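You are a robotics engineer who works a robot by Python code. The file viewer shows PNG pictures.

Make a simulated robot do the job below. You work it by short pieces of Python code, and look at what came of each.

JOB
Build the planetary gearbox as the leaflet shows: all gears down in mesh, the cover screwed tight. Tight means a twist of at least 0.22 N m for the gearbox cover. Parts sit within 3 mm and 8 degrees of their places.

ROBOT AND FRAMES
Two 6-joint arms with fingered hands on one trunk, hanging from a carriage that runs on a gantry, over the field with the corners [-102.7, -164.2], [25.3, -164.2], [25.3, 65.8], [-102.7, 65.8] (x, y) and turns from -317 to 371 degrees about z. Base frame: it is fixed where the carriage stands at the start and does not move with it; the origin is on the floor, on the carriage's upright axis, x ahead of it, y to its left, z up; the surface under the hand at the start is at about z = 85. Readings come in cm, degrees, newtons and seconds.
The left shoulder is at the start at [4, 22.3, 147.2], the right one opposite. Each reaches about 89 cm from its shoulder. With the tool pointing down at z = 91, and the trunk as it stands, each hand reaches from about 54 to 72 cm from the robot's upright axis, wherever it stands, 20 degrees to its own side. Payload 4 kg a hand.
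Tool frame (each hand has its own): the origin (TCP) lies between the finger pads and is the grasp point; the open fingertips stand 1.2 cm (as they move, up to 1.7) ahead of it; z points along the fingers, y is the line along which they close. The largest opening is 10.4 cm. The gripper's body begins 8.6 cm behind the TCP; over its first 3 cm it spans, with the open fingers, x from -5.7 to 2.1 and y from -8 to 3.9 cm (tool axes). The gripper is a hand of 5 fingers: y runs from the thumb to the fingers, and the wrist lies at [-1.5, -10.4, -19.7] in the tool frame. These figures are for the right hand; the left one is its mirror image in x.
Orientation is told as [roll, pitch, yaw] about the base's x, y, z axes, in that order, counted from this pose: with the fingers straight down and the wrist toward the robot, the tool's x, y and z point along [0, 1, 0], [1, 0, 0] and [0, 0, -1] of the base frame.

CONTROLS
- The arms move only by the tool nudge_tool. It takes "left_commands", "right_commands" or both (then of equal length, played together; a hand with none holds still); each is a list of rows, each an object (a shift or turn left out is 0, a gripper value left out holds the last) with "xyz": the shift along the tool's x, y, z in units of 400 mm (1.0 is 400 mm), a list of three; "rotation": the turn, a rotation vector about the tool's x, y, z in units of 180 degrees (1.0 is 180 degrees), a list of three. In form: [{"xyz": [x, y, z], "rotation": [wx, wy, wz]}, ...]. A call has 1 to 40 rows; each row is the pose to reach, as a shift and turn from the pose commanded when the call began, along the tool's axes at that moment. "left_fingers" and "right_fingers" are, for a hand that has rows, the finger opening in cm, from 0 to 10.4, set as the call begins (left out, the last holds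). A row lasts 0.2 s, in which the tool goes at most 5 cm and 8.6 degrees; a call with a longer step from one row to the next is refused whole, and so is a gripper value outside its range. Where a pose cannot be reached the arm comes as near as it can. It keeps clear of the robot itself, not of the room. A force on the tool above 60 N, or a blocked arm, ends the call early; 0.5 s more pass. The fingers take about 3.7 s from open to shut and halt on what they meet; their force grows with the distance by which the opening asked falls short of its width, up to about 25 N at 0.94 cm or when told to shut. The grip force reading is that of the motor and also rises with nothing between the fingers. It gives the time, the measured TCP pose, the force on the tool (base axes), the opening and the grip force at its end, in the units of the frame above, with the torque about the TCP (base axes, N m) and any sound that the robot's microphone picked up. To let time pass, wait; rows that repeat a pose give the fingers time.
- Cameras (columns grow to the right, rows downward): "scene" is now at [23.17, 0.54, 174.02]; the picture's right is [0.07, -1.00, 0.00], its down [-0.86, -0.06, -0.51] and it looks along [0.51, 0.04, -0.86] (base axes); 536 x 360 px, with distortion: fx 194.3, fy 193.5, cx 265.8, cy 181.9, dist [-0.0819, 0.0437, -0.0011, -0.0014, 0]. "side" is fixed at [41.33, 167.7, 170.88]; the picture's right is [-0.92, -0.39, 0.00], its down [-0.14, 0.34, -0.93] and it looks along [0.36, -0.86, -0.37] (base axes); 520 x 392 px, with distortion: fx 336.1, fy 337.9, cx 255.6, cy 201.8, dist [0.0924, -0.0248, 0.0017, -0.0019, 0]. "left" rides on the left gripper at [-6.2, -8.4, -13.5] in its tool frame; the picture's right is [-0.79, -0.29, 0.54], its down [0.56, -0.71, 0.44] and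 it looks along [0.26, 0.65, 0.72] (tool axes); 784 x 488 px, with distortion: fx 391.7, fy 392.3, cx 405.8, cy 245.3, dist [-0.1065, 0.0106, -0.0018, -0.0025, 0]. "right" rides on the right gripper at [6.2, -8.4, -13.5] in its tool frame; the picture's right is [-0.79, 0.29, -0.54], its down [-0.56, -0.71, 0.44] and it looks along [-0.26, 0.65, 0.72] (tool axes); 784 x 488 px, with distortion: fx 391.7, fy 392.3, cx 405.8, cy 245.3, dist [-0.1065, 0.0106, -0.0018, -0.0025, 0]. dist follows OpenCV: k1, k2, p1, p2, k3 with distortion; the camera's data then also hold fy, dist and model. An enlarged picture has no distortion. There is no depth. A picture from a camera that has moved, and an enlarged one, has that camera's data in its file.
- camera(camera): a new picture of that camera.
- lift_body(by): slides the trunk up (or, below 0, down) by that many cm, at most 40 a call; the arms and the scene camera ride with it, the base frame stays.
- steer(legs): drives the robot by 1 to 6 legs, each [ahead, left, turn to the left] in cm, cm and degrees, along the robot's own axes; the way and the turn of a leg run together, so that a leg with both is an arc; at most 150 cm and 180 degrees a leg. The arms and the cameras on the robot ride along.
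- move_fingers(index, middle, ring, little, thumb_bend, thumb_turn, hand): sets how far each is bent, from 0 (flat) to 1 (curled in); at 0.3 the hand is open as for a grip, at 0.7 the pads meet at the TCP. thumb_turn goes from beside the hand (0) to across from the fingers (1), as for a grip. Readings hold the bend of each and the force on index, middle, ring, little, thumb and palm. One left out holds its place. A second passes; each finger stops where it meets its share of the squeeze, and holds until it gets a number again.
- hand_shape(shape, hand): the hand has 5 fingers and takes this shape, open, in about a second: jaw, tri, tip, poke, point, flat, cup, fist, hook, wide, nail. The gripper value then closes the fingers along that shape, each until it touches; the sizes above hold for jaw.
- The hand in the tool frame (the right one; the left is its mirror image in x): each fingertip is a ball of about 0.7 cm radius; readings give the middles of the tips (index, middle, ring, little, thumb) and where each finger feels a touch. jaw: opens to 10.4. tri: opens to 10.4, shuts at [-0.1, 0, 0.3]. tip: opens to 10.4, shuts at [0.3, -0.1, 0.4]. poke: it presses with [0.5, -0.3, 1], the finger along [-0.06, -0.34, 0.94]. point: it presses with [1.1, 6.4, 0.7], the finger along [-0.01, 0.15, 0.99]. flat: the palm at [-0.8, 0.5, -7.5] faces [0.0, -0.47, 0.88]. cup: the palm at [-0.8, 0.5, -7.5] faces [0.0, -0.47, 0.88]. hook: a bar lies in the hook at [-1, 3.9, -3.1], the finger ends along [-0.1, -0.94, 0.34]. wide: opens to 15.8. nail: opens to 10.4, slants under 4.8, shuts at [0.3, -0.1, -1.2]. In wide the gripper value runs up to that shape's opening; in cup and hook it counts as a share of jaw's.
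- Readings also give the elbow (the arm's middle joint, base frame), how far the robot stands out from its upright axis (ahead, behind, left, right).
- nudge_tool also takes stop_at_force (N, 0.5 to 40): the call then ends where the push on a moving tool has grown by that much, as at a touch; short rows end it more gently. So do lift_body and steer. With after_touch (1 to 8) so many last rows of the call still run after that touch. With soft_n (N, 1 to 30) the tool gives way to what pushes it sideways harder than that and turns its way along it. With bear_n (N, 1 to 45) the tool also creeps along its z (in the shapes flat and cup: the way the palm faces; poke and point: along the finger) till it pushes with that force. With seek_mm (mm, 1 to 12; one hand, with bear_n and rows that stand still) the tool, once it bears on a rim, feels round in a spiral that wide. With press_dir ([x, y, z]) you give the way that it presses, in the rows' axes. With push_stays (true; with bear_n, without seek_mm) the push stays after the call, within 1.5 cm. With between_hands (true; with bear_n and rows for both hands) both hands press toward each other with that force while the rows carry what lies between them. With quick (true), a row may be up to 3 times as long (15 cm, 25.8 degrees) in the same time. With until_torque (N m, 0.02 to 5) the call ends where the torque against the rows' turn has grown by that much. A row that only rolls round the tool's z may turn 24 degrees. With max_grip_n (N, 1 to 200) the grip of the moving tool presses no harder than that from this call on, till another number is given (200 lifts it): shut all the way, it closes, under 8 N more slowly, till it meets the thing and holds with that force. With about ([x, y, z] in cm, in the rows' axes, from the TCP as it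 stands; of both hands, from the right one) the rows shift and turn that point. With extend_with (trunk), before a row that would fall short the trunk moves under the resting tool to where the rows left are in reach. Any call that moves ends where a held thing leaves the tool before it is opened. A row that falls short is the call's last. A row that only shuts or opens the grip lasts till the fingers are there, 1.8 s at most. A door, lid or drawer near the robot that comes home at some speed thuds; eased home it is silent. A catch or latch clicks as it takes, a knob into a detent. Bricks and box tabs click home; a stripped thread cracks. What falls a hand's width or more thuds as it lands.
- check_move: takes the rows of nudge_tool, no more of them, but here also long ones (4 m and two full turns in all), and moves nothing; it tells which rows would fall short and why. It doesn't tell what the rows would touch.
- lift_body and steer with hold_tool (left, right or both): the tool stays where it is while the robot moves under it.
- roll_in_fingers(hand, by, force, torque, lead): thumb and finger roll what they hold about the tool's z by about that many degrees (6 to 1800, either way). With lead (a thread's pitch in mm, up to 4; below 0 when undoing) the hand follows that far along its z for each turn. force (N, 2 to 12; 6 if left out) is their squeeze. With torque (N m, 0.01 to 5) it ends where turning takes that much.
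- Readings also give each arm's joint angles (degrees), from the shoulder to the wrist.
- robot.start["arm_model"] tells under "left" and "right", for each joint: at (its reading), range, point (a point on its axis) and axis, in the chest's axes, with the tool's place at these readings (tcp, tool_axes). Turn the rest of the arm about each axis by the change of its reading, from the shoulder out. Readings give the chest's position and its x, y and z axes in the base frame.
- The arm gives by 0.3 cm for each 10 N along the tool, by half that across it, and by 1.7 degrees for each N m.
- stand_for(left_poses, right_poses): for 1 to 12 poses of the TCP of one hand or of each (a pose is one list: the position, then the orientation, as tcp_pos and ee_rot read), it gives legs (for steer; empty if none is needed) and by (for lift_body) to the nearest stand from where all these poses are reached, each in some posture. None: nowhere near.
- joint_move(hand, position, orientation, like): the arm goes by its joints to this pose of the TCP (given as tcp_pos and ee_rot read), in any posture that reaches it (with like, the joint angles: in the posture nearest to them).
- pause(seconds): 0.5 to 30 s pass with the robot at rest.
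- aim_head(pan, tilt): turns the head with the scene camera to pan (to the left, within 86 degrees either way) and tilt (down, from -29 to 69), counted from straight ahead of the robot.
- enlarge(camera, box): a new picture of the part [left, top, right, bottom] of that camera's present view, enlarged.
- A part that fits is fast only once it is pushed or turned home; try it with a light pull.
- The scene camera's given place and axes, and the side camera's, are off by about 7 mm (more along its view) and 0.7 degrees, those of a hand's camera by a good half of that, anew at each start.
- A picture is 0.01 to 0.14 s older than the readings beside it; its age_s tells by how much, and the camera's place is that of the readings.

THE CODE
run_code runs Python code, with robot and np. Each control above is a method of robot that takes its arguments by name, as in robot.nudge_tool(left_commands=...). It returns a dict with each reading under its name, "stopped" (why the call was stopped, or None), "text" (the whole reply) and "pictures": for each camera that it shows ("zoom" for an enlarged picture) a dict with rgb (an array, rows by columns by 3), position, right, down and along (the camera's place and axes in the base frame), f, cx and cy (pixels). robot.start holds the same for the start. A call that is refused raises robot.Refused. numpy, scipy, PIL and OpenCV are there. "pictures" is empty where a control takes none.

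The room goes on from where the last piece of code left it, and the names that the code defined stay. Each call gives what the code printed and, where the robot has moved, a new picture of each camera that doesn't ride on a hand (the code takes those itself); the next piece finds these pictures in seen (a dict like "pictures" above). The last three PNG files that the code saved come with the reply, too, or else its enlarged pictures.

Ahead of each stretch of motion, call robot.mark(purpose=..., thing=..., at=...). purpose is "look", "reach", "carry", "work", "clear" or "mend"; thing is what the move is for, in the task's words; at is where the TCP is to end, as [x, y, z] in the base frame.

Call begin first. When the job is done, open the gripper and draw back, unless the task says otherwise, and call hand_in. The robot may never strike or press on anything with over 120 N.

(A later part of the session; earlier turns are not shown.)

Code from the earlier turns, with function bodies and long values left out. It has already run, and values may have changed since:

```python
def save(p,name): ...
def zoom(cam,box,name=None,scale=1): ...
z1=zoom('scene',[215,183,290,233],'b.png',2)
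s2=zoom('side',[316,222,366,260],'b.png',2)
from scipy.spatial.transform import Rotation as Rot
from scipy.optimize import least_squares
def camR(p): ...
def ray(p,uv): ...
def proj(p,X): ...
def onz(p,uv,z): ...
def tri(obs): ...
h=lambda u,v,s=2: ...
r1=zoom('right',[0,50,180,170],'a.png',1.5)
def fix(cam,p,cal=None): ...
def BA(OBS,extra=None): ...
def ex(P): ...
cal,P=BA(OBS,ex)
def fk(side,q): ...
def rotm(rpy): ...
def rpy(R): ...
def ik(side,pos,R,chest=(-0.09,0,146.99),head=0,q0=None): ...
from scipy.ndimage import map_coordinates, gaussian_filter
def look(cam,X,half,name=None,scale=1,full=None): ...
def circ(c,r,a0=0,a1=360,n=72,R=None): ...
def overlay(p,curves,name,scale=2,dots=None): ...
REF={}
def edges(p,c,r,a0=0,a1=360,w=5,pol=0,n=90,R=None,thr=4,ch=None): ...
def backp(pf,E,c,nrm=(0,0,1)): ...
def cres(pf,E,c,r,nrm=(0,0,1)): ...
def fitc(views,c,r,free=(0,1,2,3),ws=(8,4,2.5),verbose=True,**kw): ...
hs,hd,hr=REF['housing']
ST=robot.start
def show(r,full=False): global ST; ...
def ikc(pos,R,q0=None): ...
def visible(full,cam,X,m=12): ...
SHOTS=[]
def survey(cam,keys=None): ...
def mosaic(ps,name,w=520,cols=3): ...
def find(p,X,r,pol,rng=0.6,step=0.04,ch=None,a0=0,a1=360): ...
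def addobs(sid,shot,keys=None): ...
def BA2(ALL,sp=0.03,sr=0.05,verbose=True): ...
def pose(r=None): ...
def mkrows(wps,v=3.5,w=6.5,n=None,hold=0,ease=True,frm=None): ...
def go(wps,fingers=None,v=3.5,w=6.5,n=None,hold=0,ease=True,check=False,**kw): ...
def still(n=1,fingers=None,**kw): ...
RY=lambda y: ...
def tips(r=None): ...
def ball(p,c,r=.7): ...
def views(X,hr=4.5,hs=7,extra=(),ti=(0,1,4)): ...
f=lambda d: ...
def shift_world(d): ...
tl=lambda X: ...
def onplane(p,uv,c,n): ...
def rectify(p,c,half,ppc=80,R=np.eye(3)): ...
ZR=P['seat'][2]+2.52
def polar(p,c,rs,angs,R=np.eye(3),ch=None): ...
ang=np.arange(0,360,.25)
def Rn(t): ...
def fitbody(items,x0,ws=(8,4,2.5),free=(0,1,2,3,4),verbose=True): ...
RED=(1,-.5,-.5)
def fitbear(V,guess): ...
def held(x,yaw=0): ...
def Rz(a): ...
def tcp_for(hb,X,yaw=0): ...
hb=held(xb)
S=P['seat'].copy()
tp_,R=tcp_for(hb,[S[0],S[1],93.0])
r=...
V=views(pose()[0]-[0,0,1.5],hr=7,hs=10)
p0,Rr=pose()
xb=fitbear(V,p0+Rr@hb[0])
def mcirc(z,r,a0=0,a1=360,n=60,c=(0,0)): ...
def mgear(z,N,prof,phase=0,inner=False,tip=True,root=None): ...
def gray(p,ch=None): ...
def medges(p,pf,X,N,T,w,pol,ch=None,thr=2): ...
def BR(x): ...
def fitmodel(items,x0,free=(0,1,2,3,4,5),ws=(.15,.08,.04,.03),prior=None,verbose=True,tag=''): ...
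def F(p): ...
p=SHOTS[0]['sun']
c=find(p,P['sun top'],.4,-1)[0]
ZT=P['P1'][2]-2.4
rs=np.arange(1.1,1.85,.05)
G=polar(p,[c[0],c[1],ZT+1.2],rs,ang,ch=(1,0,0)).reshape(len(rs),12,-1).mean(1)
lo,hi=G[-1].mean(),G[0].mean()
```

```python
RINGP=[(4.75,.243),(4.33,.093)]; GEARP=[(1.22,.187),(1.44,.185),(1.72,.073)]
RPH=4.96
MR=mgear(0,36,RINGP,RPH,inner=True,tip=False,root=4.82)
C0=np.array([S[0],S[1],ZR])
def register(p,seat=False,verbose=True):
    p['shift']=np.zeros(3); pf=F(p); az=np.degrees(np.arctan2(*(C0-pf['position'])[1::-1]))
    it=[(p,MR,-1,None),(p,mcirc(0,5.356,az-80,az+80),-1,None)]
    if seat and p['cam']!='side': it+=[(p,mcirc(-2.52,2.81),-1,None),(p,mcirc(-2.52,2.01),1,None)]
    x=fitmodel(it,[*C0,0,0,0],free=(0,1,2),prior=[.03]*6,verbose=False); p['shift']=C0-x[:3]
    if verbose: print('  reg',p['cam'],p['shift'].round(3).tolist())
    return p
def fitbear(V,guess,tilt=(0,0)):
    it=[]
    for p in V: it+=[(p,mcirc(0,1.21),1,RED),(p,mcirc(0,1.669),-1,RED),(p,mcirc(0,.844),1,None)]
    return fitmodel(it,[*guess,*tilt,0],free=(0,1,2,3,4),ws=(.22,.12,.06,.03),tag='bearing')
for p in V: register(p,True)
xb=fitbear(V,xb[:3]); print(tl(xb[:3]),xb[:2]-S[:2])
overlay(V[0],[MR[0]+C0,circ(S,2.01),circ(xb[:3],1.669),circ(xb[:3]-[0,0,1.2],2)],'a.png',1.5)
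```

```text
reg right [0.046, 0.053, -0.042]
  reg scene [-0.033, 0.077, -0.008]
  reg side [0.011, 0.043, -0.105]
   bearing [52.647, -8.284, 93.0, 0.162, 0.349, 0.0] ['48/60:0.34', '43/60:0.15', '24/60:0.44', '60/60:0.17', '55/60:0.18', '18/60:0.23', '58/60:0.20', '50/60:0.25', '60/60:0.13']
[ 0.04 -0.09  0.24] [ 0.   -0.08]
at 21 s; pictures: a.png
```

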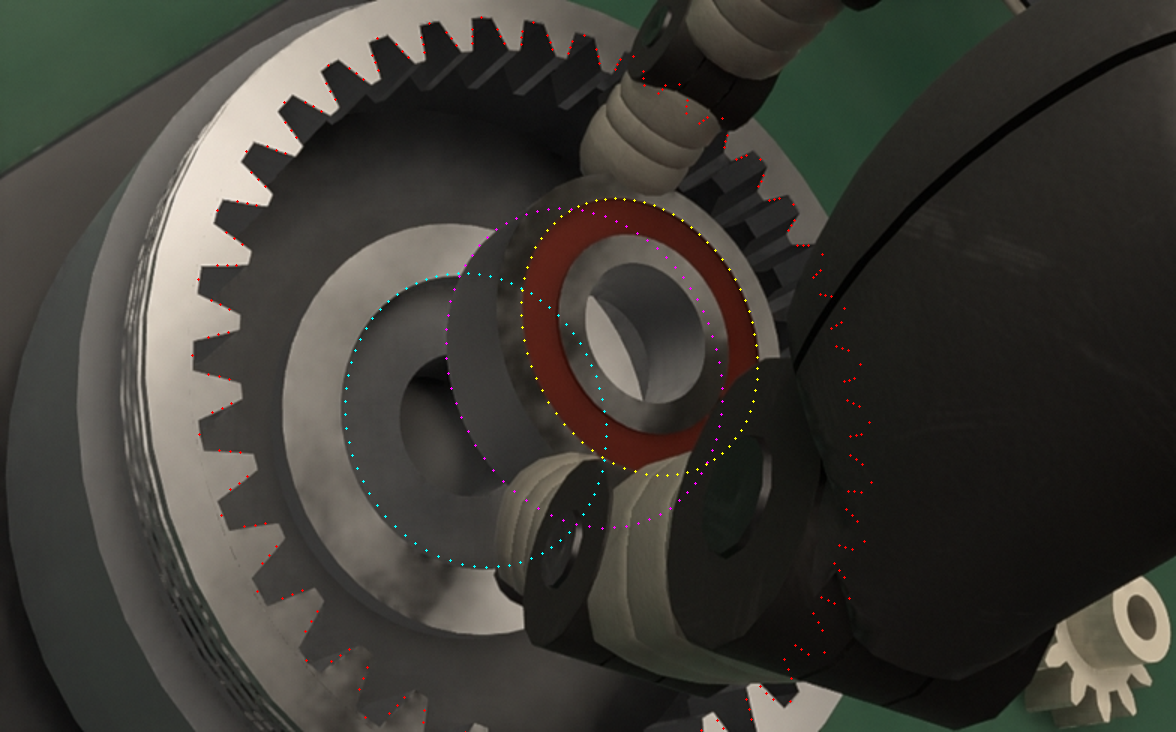

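```python
def by(d,dR=None,**kw):
    p0,Rr=pose(); return go([(p0+np.array(d,float),Rr if dR is None else dR@Rr)],**kw)
d=np.array([S[0],S[1],S[2]+1.42])-xb[:3]
robot.mark(purpose='carry',thing='bearing',at=(pose()[0]+d).tolist())
r=by(d,v=.6,stop_at_force=2.5)
V=views(C0-[0,0,1],hr=7,hs=9,ti=())
for p in V: register(p)
p0,Rr=pose(); xb=fitbear(V,p0+Rr@[.04,-.09,.24]); print(tl(xb[:3]),xb[:3]-S)
```

```text
t 22.8 stop: None | tcp [52.66, -8.13, 90.91] [-0.8, -1.1, 20.0] F [-0.1, -0.5, -0.3] T [-0.01, -0.01, 0.0] gap 3.36 ff [7.2, 0.0, 0.1, 0.0, 7.5, 0.0]
   > right_touch: [[0.6, 1.76, 0.43], -, -, -, [-0.03, -2.07, 0.36]]
   > right joints allow a turn about the tool's z of: [130.0, -100.0]
  reg right [0.017, 0.099, -0.105]
  reg scene [-0.041, 0.087, 0.007]
  reg side [-0.006, 0.048, -0.107]
   bearing [52.725, -8.249, 90.553, 0.076, 0.312, 0.0] ['57/60:0.35', '44/60:0.21', '49/60:0.35', '60/60:0.10', '59/60:0.10', '47/60:0.14', '43/60:0.43', '41/60:0.39', '53/60:0.25']
[-0.13  0.01  0.36] [ 0.08 -0.05  1.49]
at 23 s; pictures: scene, side, a.png, b.png, c.png
```

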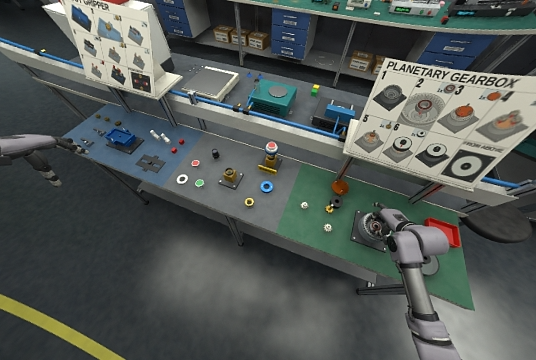

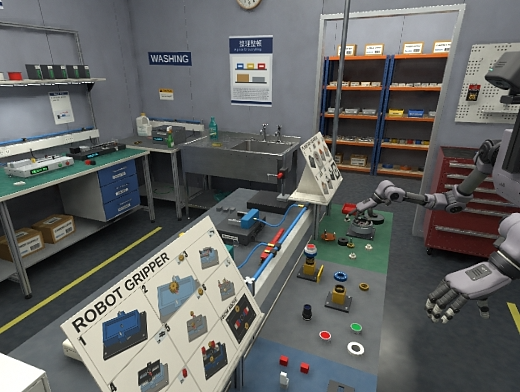

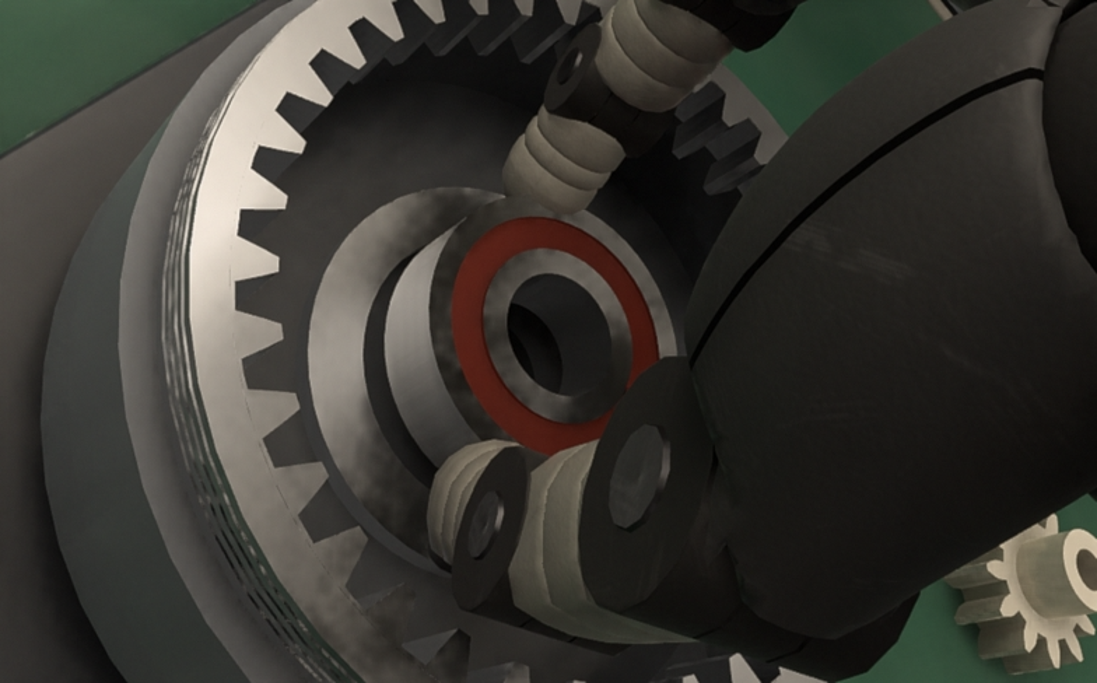

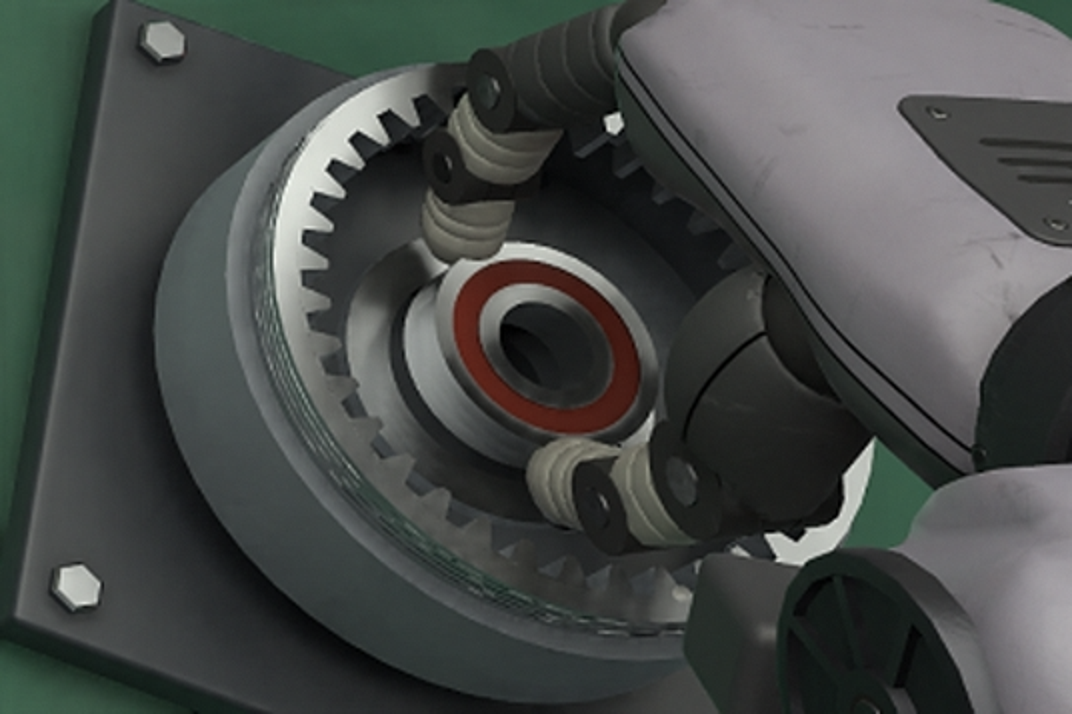

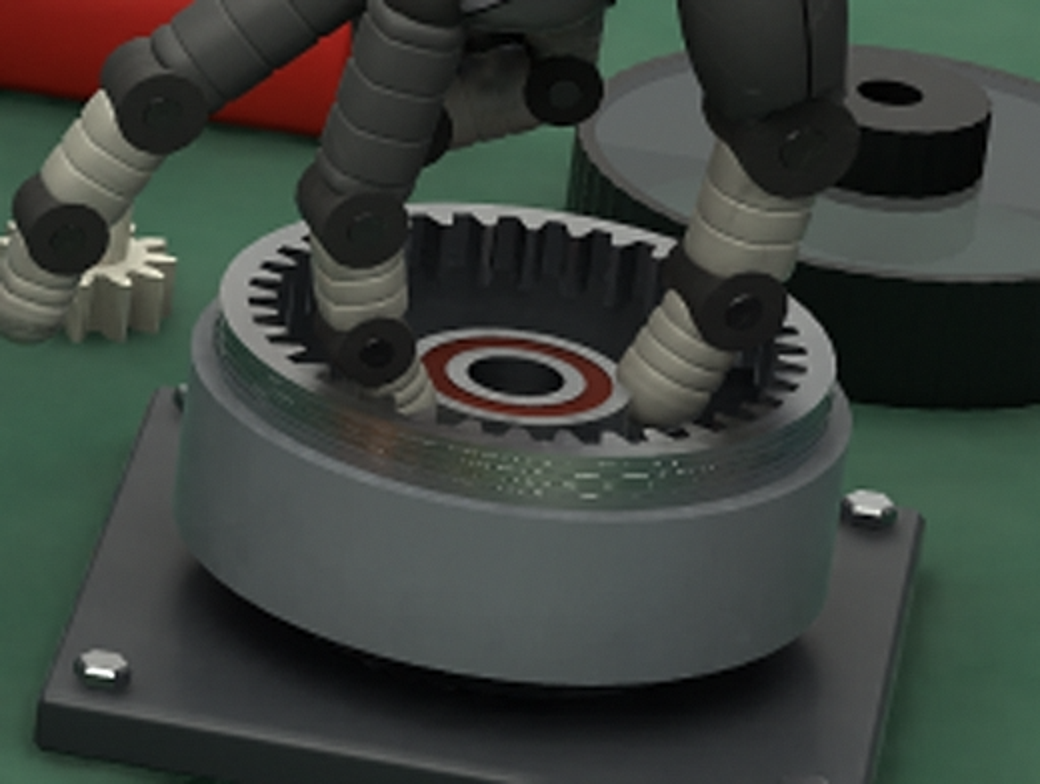

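```python
def steps(ds,dRs=None,fingers=None,**kw):
    """rows given as base-frame offsets (and base-frame turns, rotvec degrees)"""
    p0,Rr=pose()
    rows=[{'xyz':(Rr.T@np.array(d,float)/40).tolist(),'rotation':((Rr.T@np.array(dRs[i],float))/180).tolist() if dRs is not None else [0,0,0]} for i,d in enumerate(ds)]
    if fingers is not None: kw['right_fingers']=fingers
    return show(robot.nudge_tool(right_commands=rows,**kw))
dx,dy=(S-xb[:3])[:2]
robot.mark(purpose='carry',thing='bearing',at=(pose()[0]+[dx,dy,-.7]).tolist())
r=steps([[dx,dy,-z] for z in np.arange(.08,.9,.1)],stop_at_force=4)
V=views(C0-[0,0,1],hr=7,hs=9,ti=())
for p in V: register(p)
p0,Rr=pose(); xb=fitbear(V,p0+Rr@[-.05,-.04,.28]); print(tl(xb[:3]),xb[:3]-S)
```

```text
t 25.1 stop: stopped in row 9 (right hand): the force on the tool changed by as much as was asked; the commanded pose now lies on the row's line, as far along as the tool got | tcp [52.66, -8.05, 90.3] [-0.8, -1.1, 20.0] F [-0.4, -1.0, 1.0] T [0.03, 0.0, 0.0] gap 3.36 ff [7.0, 0.1, 0.0, 0.0, 8.5, 0.0]
   > right_touch: [[0.63, 1.76, 0.45], -, -, -, [-0.09, -2.08, 0.42]]
   > right joints allow a turn about the tool's z of: [130.0, -100.0]
   > stopped in row 9 (right hand): the force on the tool changed by as much as was asked; the commanded pose now lies on the row's line, as far along as the tool got
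  reg right [-0.026, 0.167, -0.058]
  reg scene [-0.029, 0.088, 0.002]
  reg side [-0.005, 0.048, -0.108]
   bearing [52.64, -8.169, 89.951, 2.683, 1.409, 0.0] ['56/60:0.17', '43/60:0.35', '45/60:0.17', '60/60:0.14', '60/60:0.18', '51/60:0.12', '49/60:0.18', '39/60:0.22', '60/60:0.16']
[-0.1  -0.07  0.35] [-0.    0.03  0.89]
at 25 s; pictures: scene, side, a.png, b.png, c.png
```

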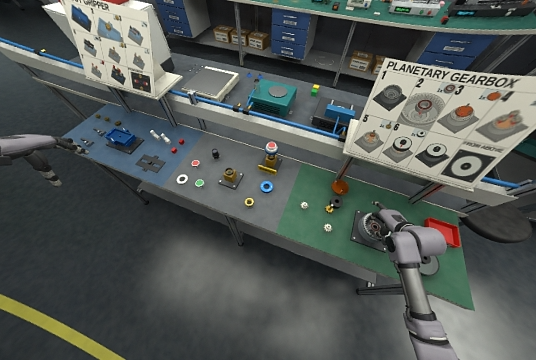

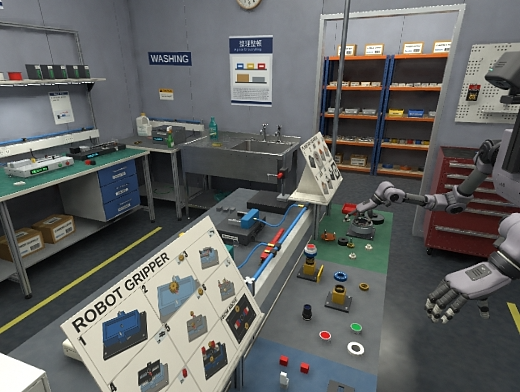

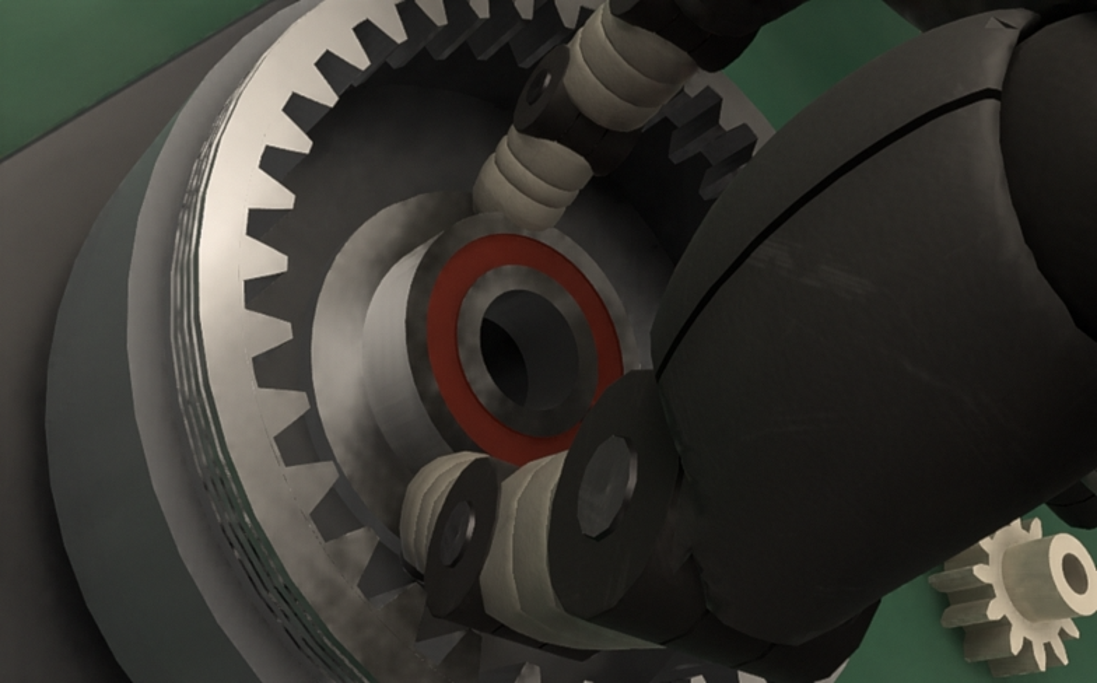

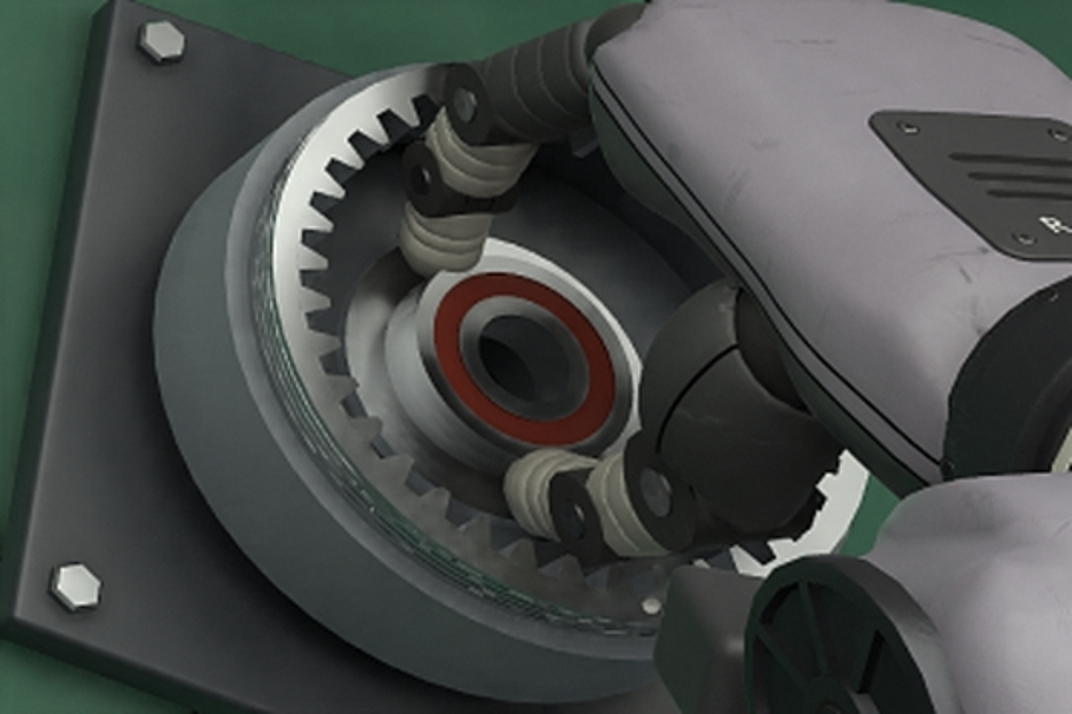

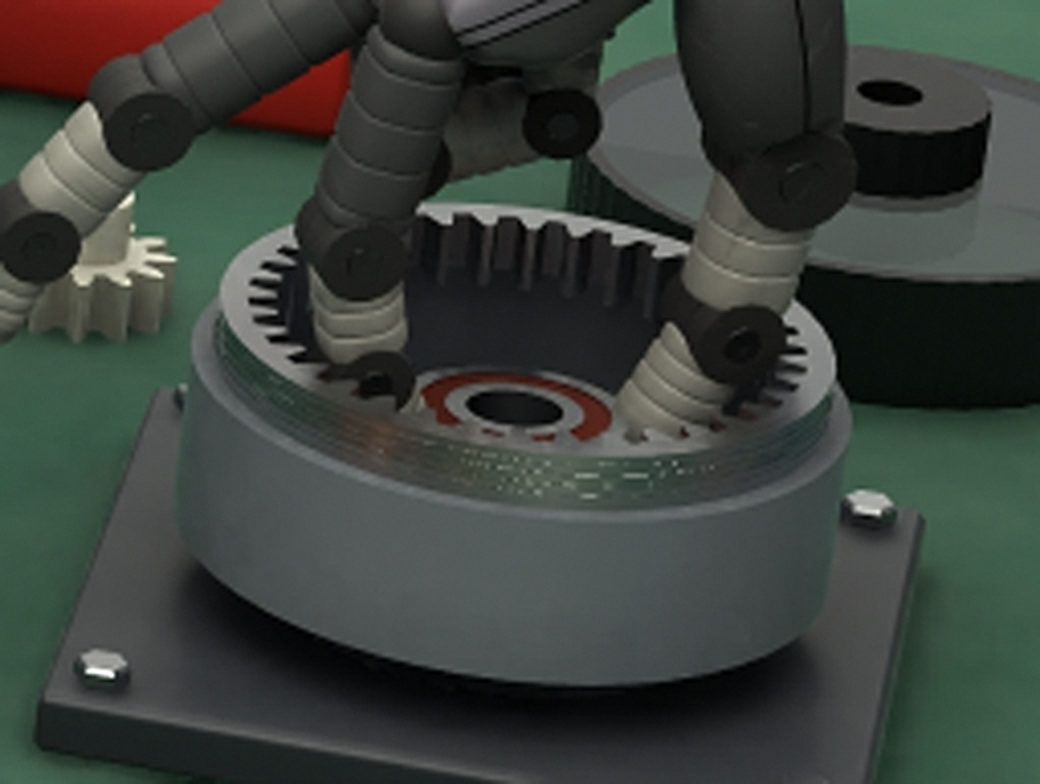

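```python
print(ST['right_bend'],ST['right_fingertips'])
robot.mark(purpose='clear',thing='bearing',at=(pose()[0]).tolist())
r=show(robot.move_fingers(index=0.545,thumb_bend=0.53,hand='right')); print(r['right_fingertips'],r['right_bend'],r['right_grasp_force'])
V=views(C0-[0,0,1],hr=7,hs=9,ti=(0,4))
for p in V: register(p)
p0,Rr=pose(); xb=fitbear(V,xb[:3],xb[3:5]); print(tl(xb[:3]),xb[:3]-S)
```

```text
[0.58, 0.07, 1.0, 1.0, 0.49, 1.0] [[0.71, 2.26, 0.51], [-1.04, 9.69, -1.17], [-2.58, -0.74, -6.31], [-4.28, -1.07, -6.74], [-0.08, -2.52, 0.34]]
t 26.1 stop: None | tcp [52.69, -7.93, 90.37] [-0.7, -0.8, 20.0] F [3.1, 0.1, 0.1] T [-0.04, 0.17, 0.02] gap 4.05 ff [6.8, 0.0, 0.0, 0.1, 10.8, 0.0]
   > right_mean force: [1.53, 0.0, 0.8]
   > right_touch: [[0.94, 4.03, -1.22], -, -, -, [-0.09, -4.5, -1.43]]
[[0.82, 2.39, 0.49], [-0.98, 10.33, -1.68], [-2.58, -0.74, -6.31], [-4.28, -1.07, -6.74], [-0.35, -2.99, 0.26]] [0.56, 0.02, 1.0, 1.0, 0.54, 1.0] 8.8
  reg right [-0.055, 0.061, -0.122]
  reg scene [-0.026, 0.077, -0.015]
  reg side [-0.006, 0.042, -0.11]
   bearing [52.64, -8.18, 89.734, 0.468, 0.169, 0.0] ['57/60:0.17', '49/60:0.37', '50/60:0.10', '60/60:0.14', '60/60:0.20', '46/60:0.24', '39/60:0.15', '31/60:0.18', '47/60:0.13']
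[-0.21 -0.14  0.64] [-0.    0.02  0.67]
at 26 s; pictures: scene, side, a.png, b.png, c.png
```

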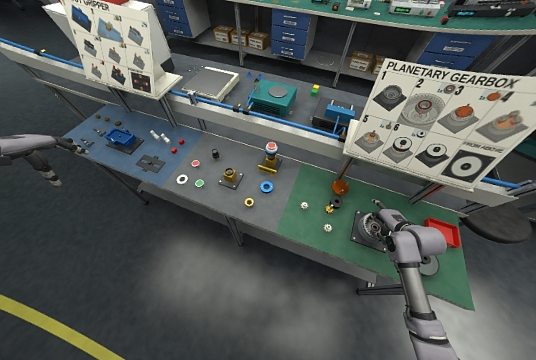

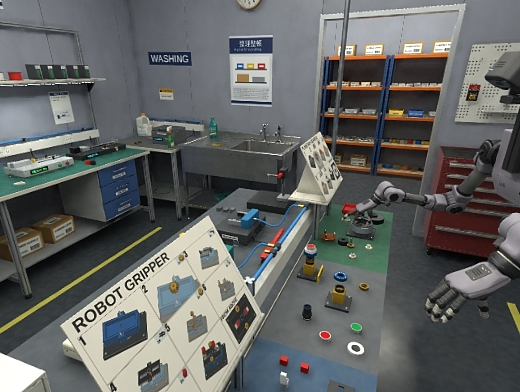

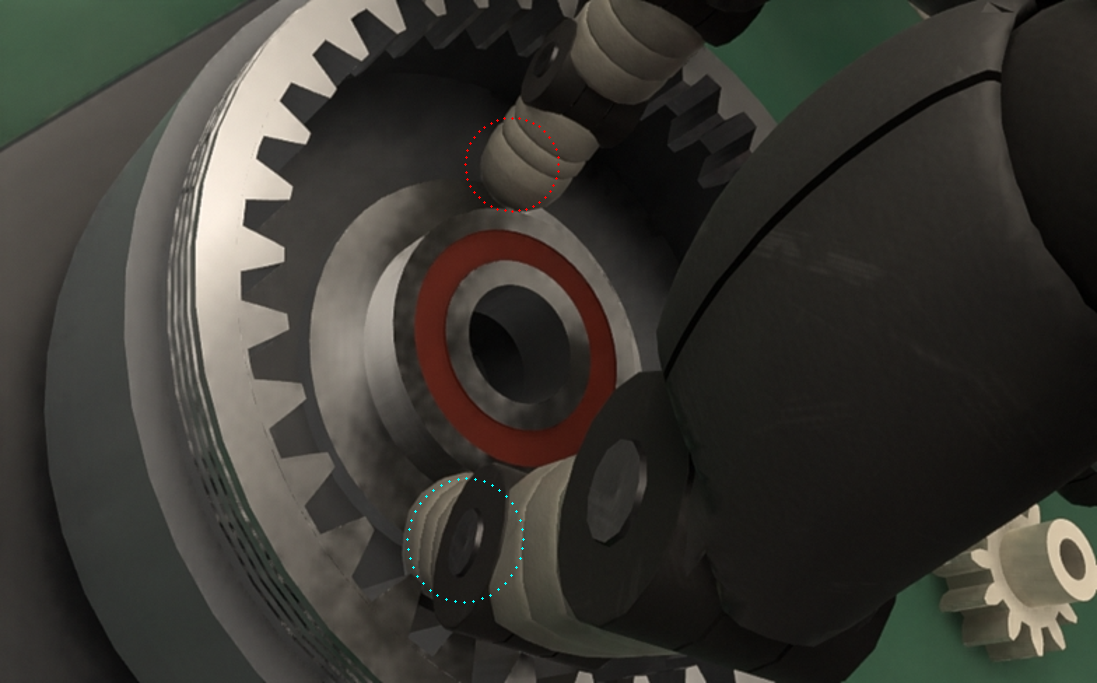

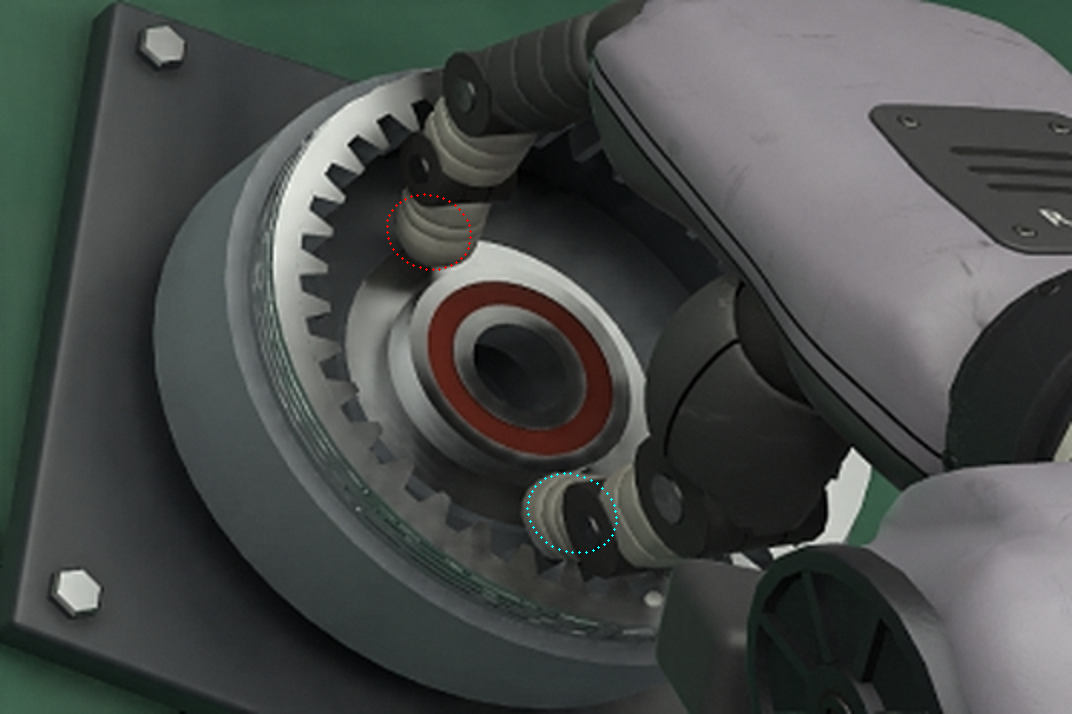

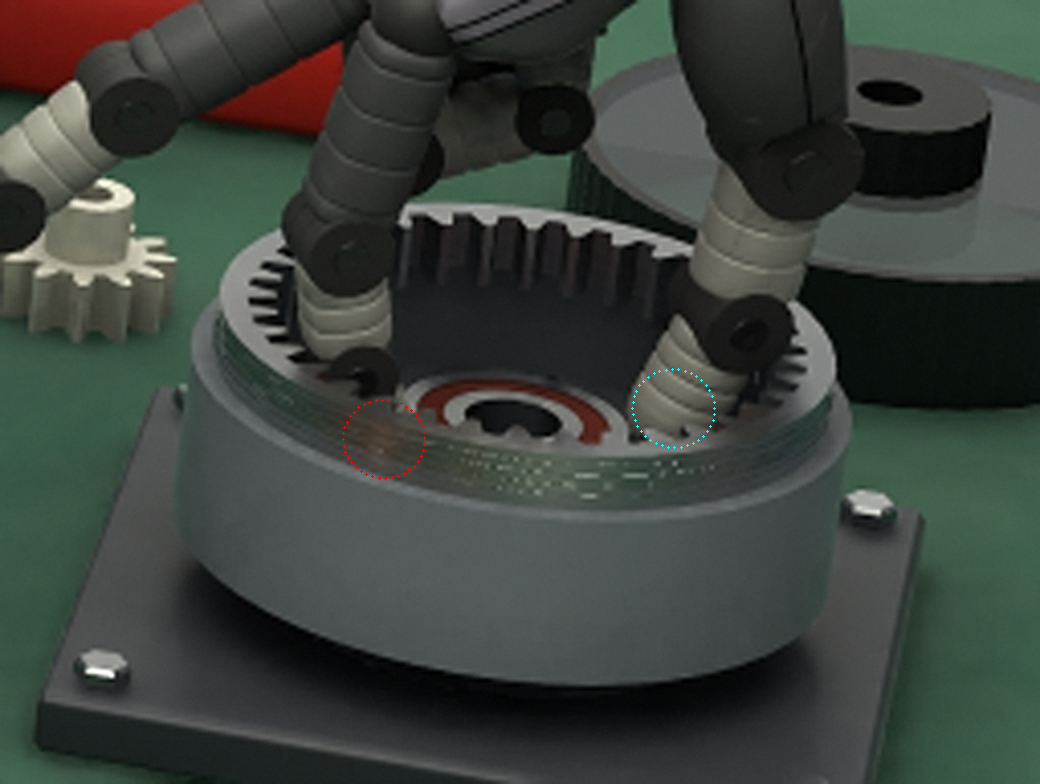

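```python
vs=[register(p,True) for p in (hr,hs,SHOTS[6]['housing'],SHOTS[2]['housing'])]
x,_=fitc(vs,S-[0,0,.45],1.0,pol=1,free=(2,3),ws=(4,2.5),thr=1.5); print('pocket depth',S[2]-x[2])
def reglocal(p,name,rr,pol):
    p['shift']=np.zeros(3); x,ql=find(p,P[name],rr,pol); p['shift']=P[name]-x[:3]; print(p['cam'],p['shift'],ql); return p
cv_=[REF['carrier'][0],REF['carrier'][1],REF['carrier'][2],SHOTS[0]['carrier'],SHOTS[2]['carrier'],SHOTS[3]['carrier'],SHOTS[6]['carrier']]
for k in ('pinA','pinB','pinC'):
    ob=[]
    for p in cv_:
        x,ql=find(p,P[k],.3,-1,rng=.25,ch=(0,0,1))
        ob.append((F(p),proj(F(p),x[:3])[0]))
    print(k,*tri(ob))
z1['cam']='scene'; r1['cam']='right'; s2['cam']='side'
print('post',onz(F(z1),h(523,76),ZT),onz(F(z1),h(601,80),ZT),onz(F(r1),h(835,314,1.5),ZT),onz(F(r1),h(923,268,1.5),ZT),onz(F(s2),h(35,390),ZT))
mosaic([SHOTS[0]['carrier'],SHOTS[6]['carrier']],'a.png',w=700,cols=2)
```

```text
reg right [0.095, -0.061, 0.154]
  reg scene [-0.055, 0.024, 0.095]
  reg scene [-0.059, 0.107, 0.038]
  reg right [-0.107, 0.023, 0.114]
  fit [52.642, -8.199, 88.504, 0.994] n [90, 90, 90, 90] med 0.08
pocket depth 0.5581256409960815
pinA [68.02 10.69 89.76] [0.09, 0.04, 0.1, 0.04, 0.04, 0.02, 0.05]
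pinB [69.36  5.68 89.77] [0.02, 0.04, 0.08, 0.11, 0.03, 0.02, 0.05]
pinC [64.37  7.02 89.77] [0.06, 0.03, 0.11, 0.11, 0.04, 0.02, 0.06]
post [72.42 10.22 85.05] [72.46  7.3  85.05] [72.21  7.23 85.05] [75.03  7.2  85.05] [72.31 10.04 85.05]
at 26 s; pictures: a.png
```

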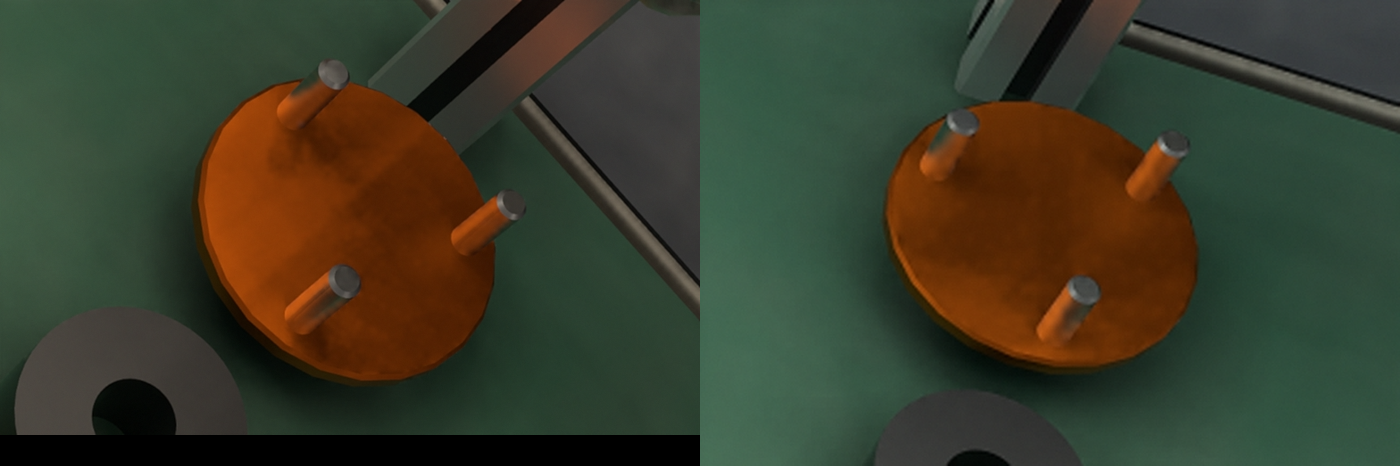

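```python
P['pinA']=np.array([68.02,10.69,89.77]);P['pinB']=np.array([69.36,5.68,89.77]);P['pinC']=np.array([64.37,7.02,89.77])
p0,Rr=pose()
robot.mark(purpose='clear',thing='bearing',at=(p0+[.6,.6,4]).tolist())
r=go([(p0+[0,0,2.3],None),(p0+[.6,.6,4],RY(22))],v=1.4)
mid=(P['pinA']+P['pinC'])/2; R=RY(38); tgt=np.r_[mid[:2],91.6]-R@[.45,0,0]
robot.mark(purpose='reach',thing='planet carrier',at=tgt.tolist())
r=show(robot.hand_shape(shape='tip',hand='right')); print(r['right_fingertips'],r['right_bend'])
go([(tgt+[-2.5,-2,2.5],R),(tgt,R)],check=True)
r=go([(tgt+[-3,-2.5,2.6],RY(35)),(tgt+[-1,0,1.2],R)],fingers=7.3,v=3); print(r['right_fingertips'],r['right_bend'])
V=views(mid+[1,0,1],hr=7,hs=11,ti=(0,4))
```

```text
t 27.3 stop: stopped in row 4 (right hand): the held thing left the tool; the commanded pose is now the measured one | tcp [52.74, -7.98, 93.25] [-0.8, -0.9, 20.4] F [-0.3, 0.1, 0.7] T [-0.01, -0.03, 0.02] gap 4.23 ff [0.0, 0.0, 0.0, 0.0, 0.1, 0.0]
   > right joints allow a turn about the tool's z of: [120.0, -100.0]
   > stopped in row 4 (right hand): the held thing left the tool; the commanded pose is now the measured one
t 28.2 stop: None | tcp [52.74, -7.98, 93.26] [-0.8, -1.0, 20.4] F [-0.1, 0.0, -1.3] T [0.02, -0.03, 0.01] gap 9.32 ff [0.0, 0.1, 0.0, 0.0, 0.1, 0.0]
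[[1.05, 5.67, 0.26], [-0.99, -0.33, -4.25], [-2.57, -0.71, -5.62], [-4.2, -1.0, -6.09], [-0.03, -5.82, 0.18]] [0.32, 0.9, 0.95, 0.96, 0.34, 0.98]
every row is in reach
right fingertips at the last pose, as now bent (base frame): [[70.2, 13.0, 91.3], [66.7, 7.6, 96.3], [67.5, 6.1, 97.2], [68.2, 4.7, 97.8], [61.7, 4.9, 91.5]]
t 31.5 stop: None | tcp [65.55, 8.77, 92.83] [0.1, -0.2, 38.0] F [0.8, 1.0, 0.1] T [0.03, -0.01, 0.02] gap 7.51 ff [0.0, 0.1, 0.1, 0.0, 0.1, 0.1]
   > right joints allow a turn about the tool's z of: [110.0, -40.0]
[[0.9, 4.15, 0.39], [-1.0, -0.34, -4.74], [-2.61, -0.72, -5.46], [-4.2, -1.0, -6.09], [-0.01, -4.4, 0.34]] [0.43, 0.93, 0.95, 0.96, 0.4, 0.99]
at 32 s; pictures: scene, side, a.png, b.png, c.png
```

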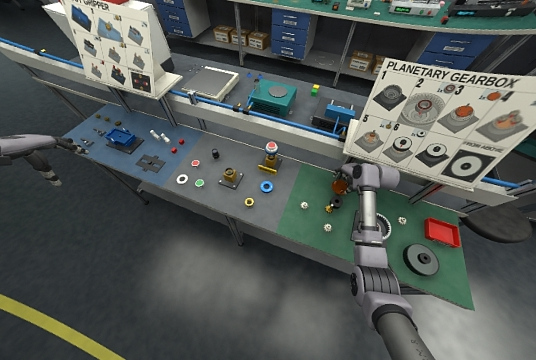

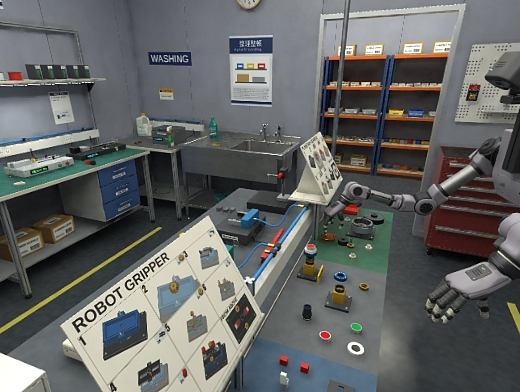

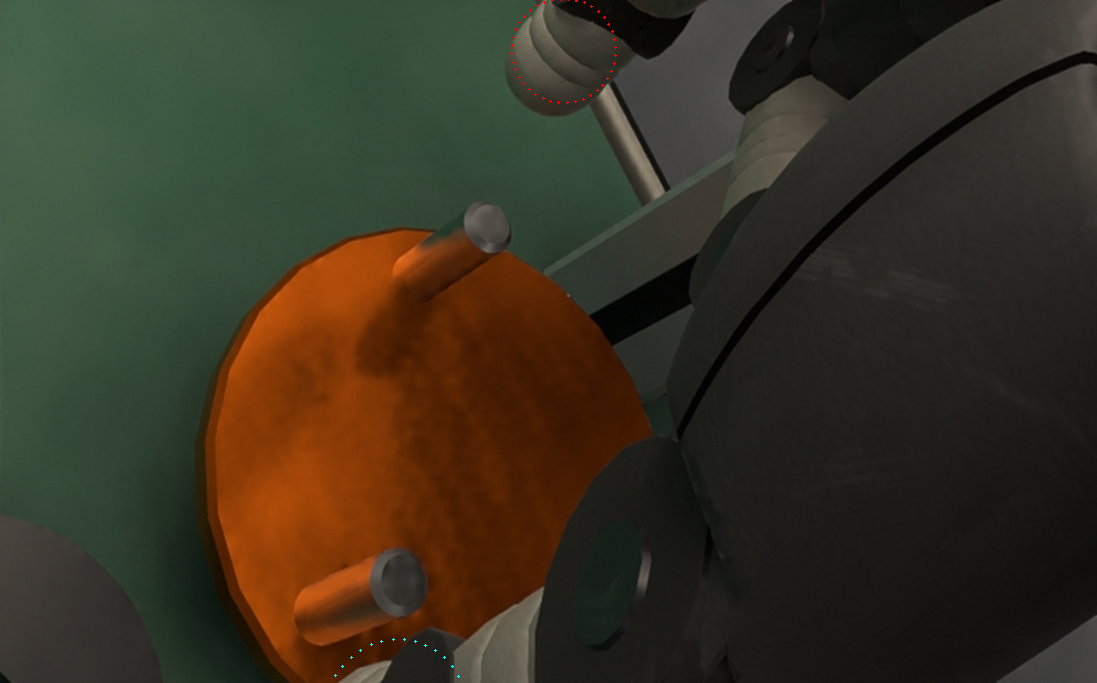

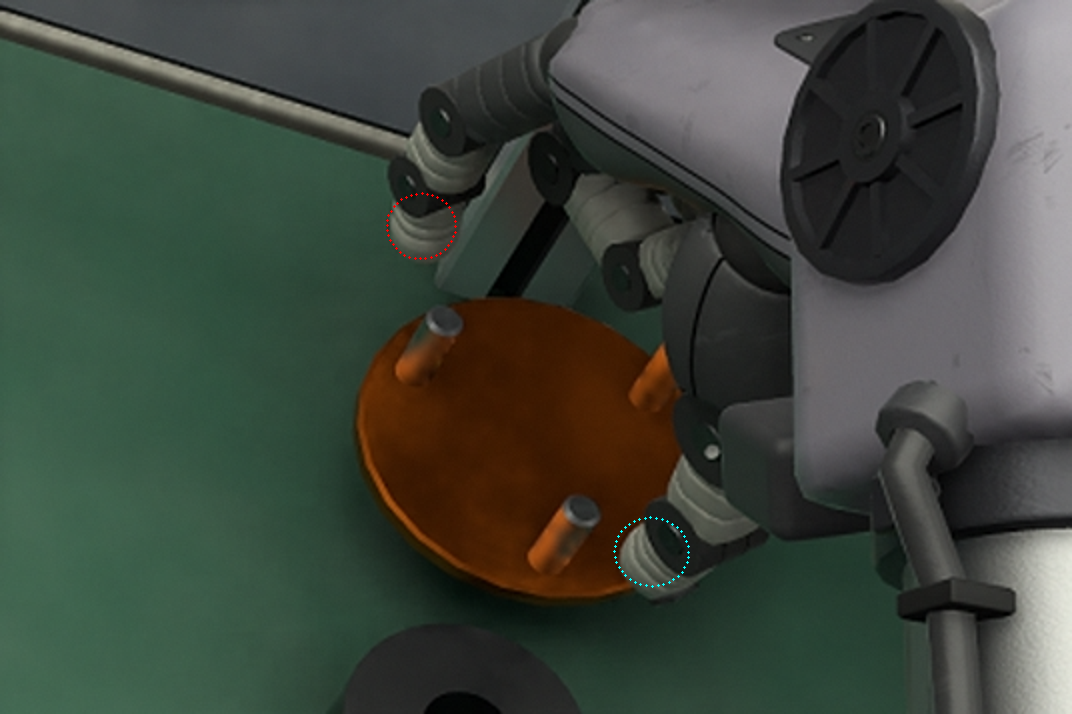

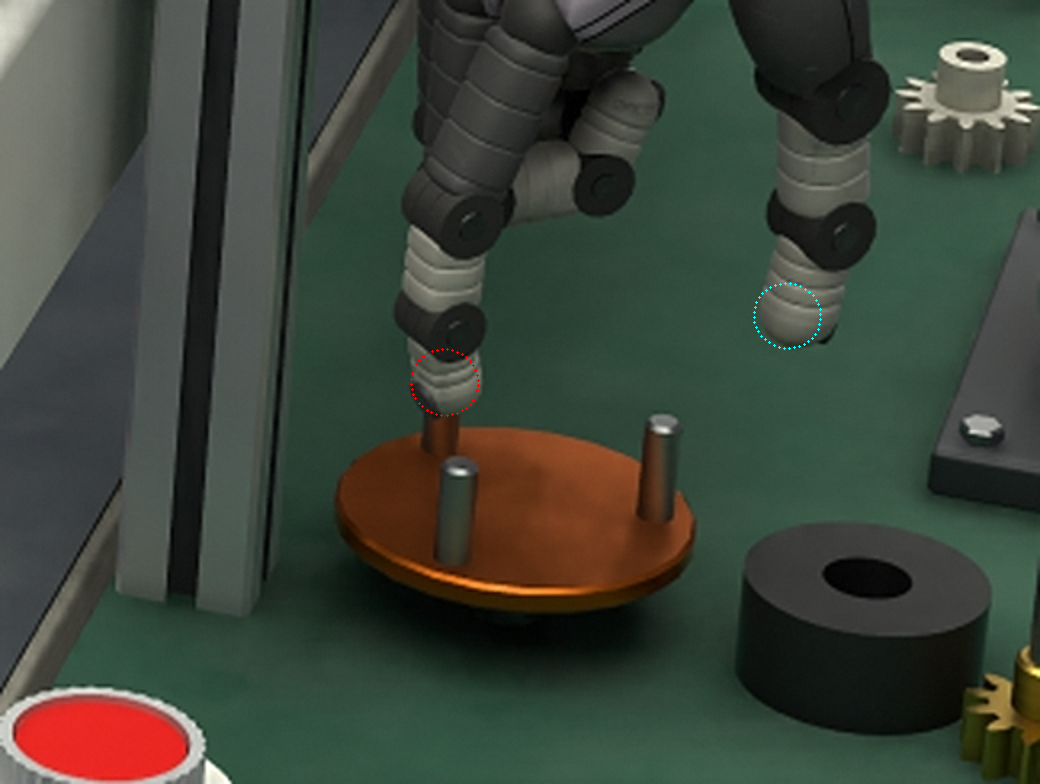

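```python
R=RY(38.1); tgt=np.r_[mid[:2],89.55]-R@[.43,-.12,0]
robot.mark(purpose='reach',thing='planet carrier',at=tgt.tolist())
r=go([(tgt+[0,0,1.6],R),(tgt,R)],v=.8,stop_at_force=2.5); print(r['right_fingertips'])
V=views(mid,hr=7.5,hs=9,ti=(0,4))
u=(P['pinA']-P['pinC']); u/=np.linalg.norm(u); Bm=np.c_[u,np.cross([0,0,1],u),[0,0,1]]
print('tips along/across/up',(tips()[[0,4]]-mid)@Bm)
for k in ('pinA','pinC'): print(k,[(find(p,P[k],.3,-1,rng=.25,ch=(0,0,1))[0][:2]-P[k][:2]) for p in V])
```

```text
t 34.2 stop: None | tcp [66.5, 8.46, 89.68] [0.0, 0.4, 38.0] F [-0.4, -0.7, -0.4] T [0.02, 0.03, -0.02] gap 7.51 ff [0.1, 0.0, 0.0, 0.1, 0.0, 0.0]
   > right joints allow a turn about the tool's z of: [100.0, -30.0]
[[0.9, 4.15, 0.39], [-1.0, -0.34, -4.74], [-2.61, -0.72, -5.46], [-4.2, -1.0, -6.09], [-0.01, -4.4, 0.34]]
tips along/across/up [[ 4.16 -0.12 -0.51]
 [-4.43  0.04 -0.4 ]]
pinA [array([ 0.1 , -0.06]), array([-0.  , -0.04]), array([-0.06,  0.02])]
pinC [array([ 0.05, -0.11]), array([-0.02, -0.05]), array([-0.  ,  0.03])]
at 34 s; pictures: scene, side, a.png, b.png, c.png
```

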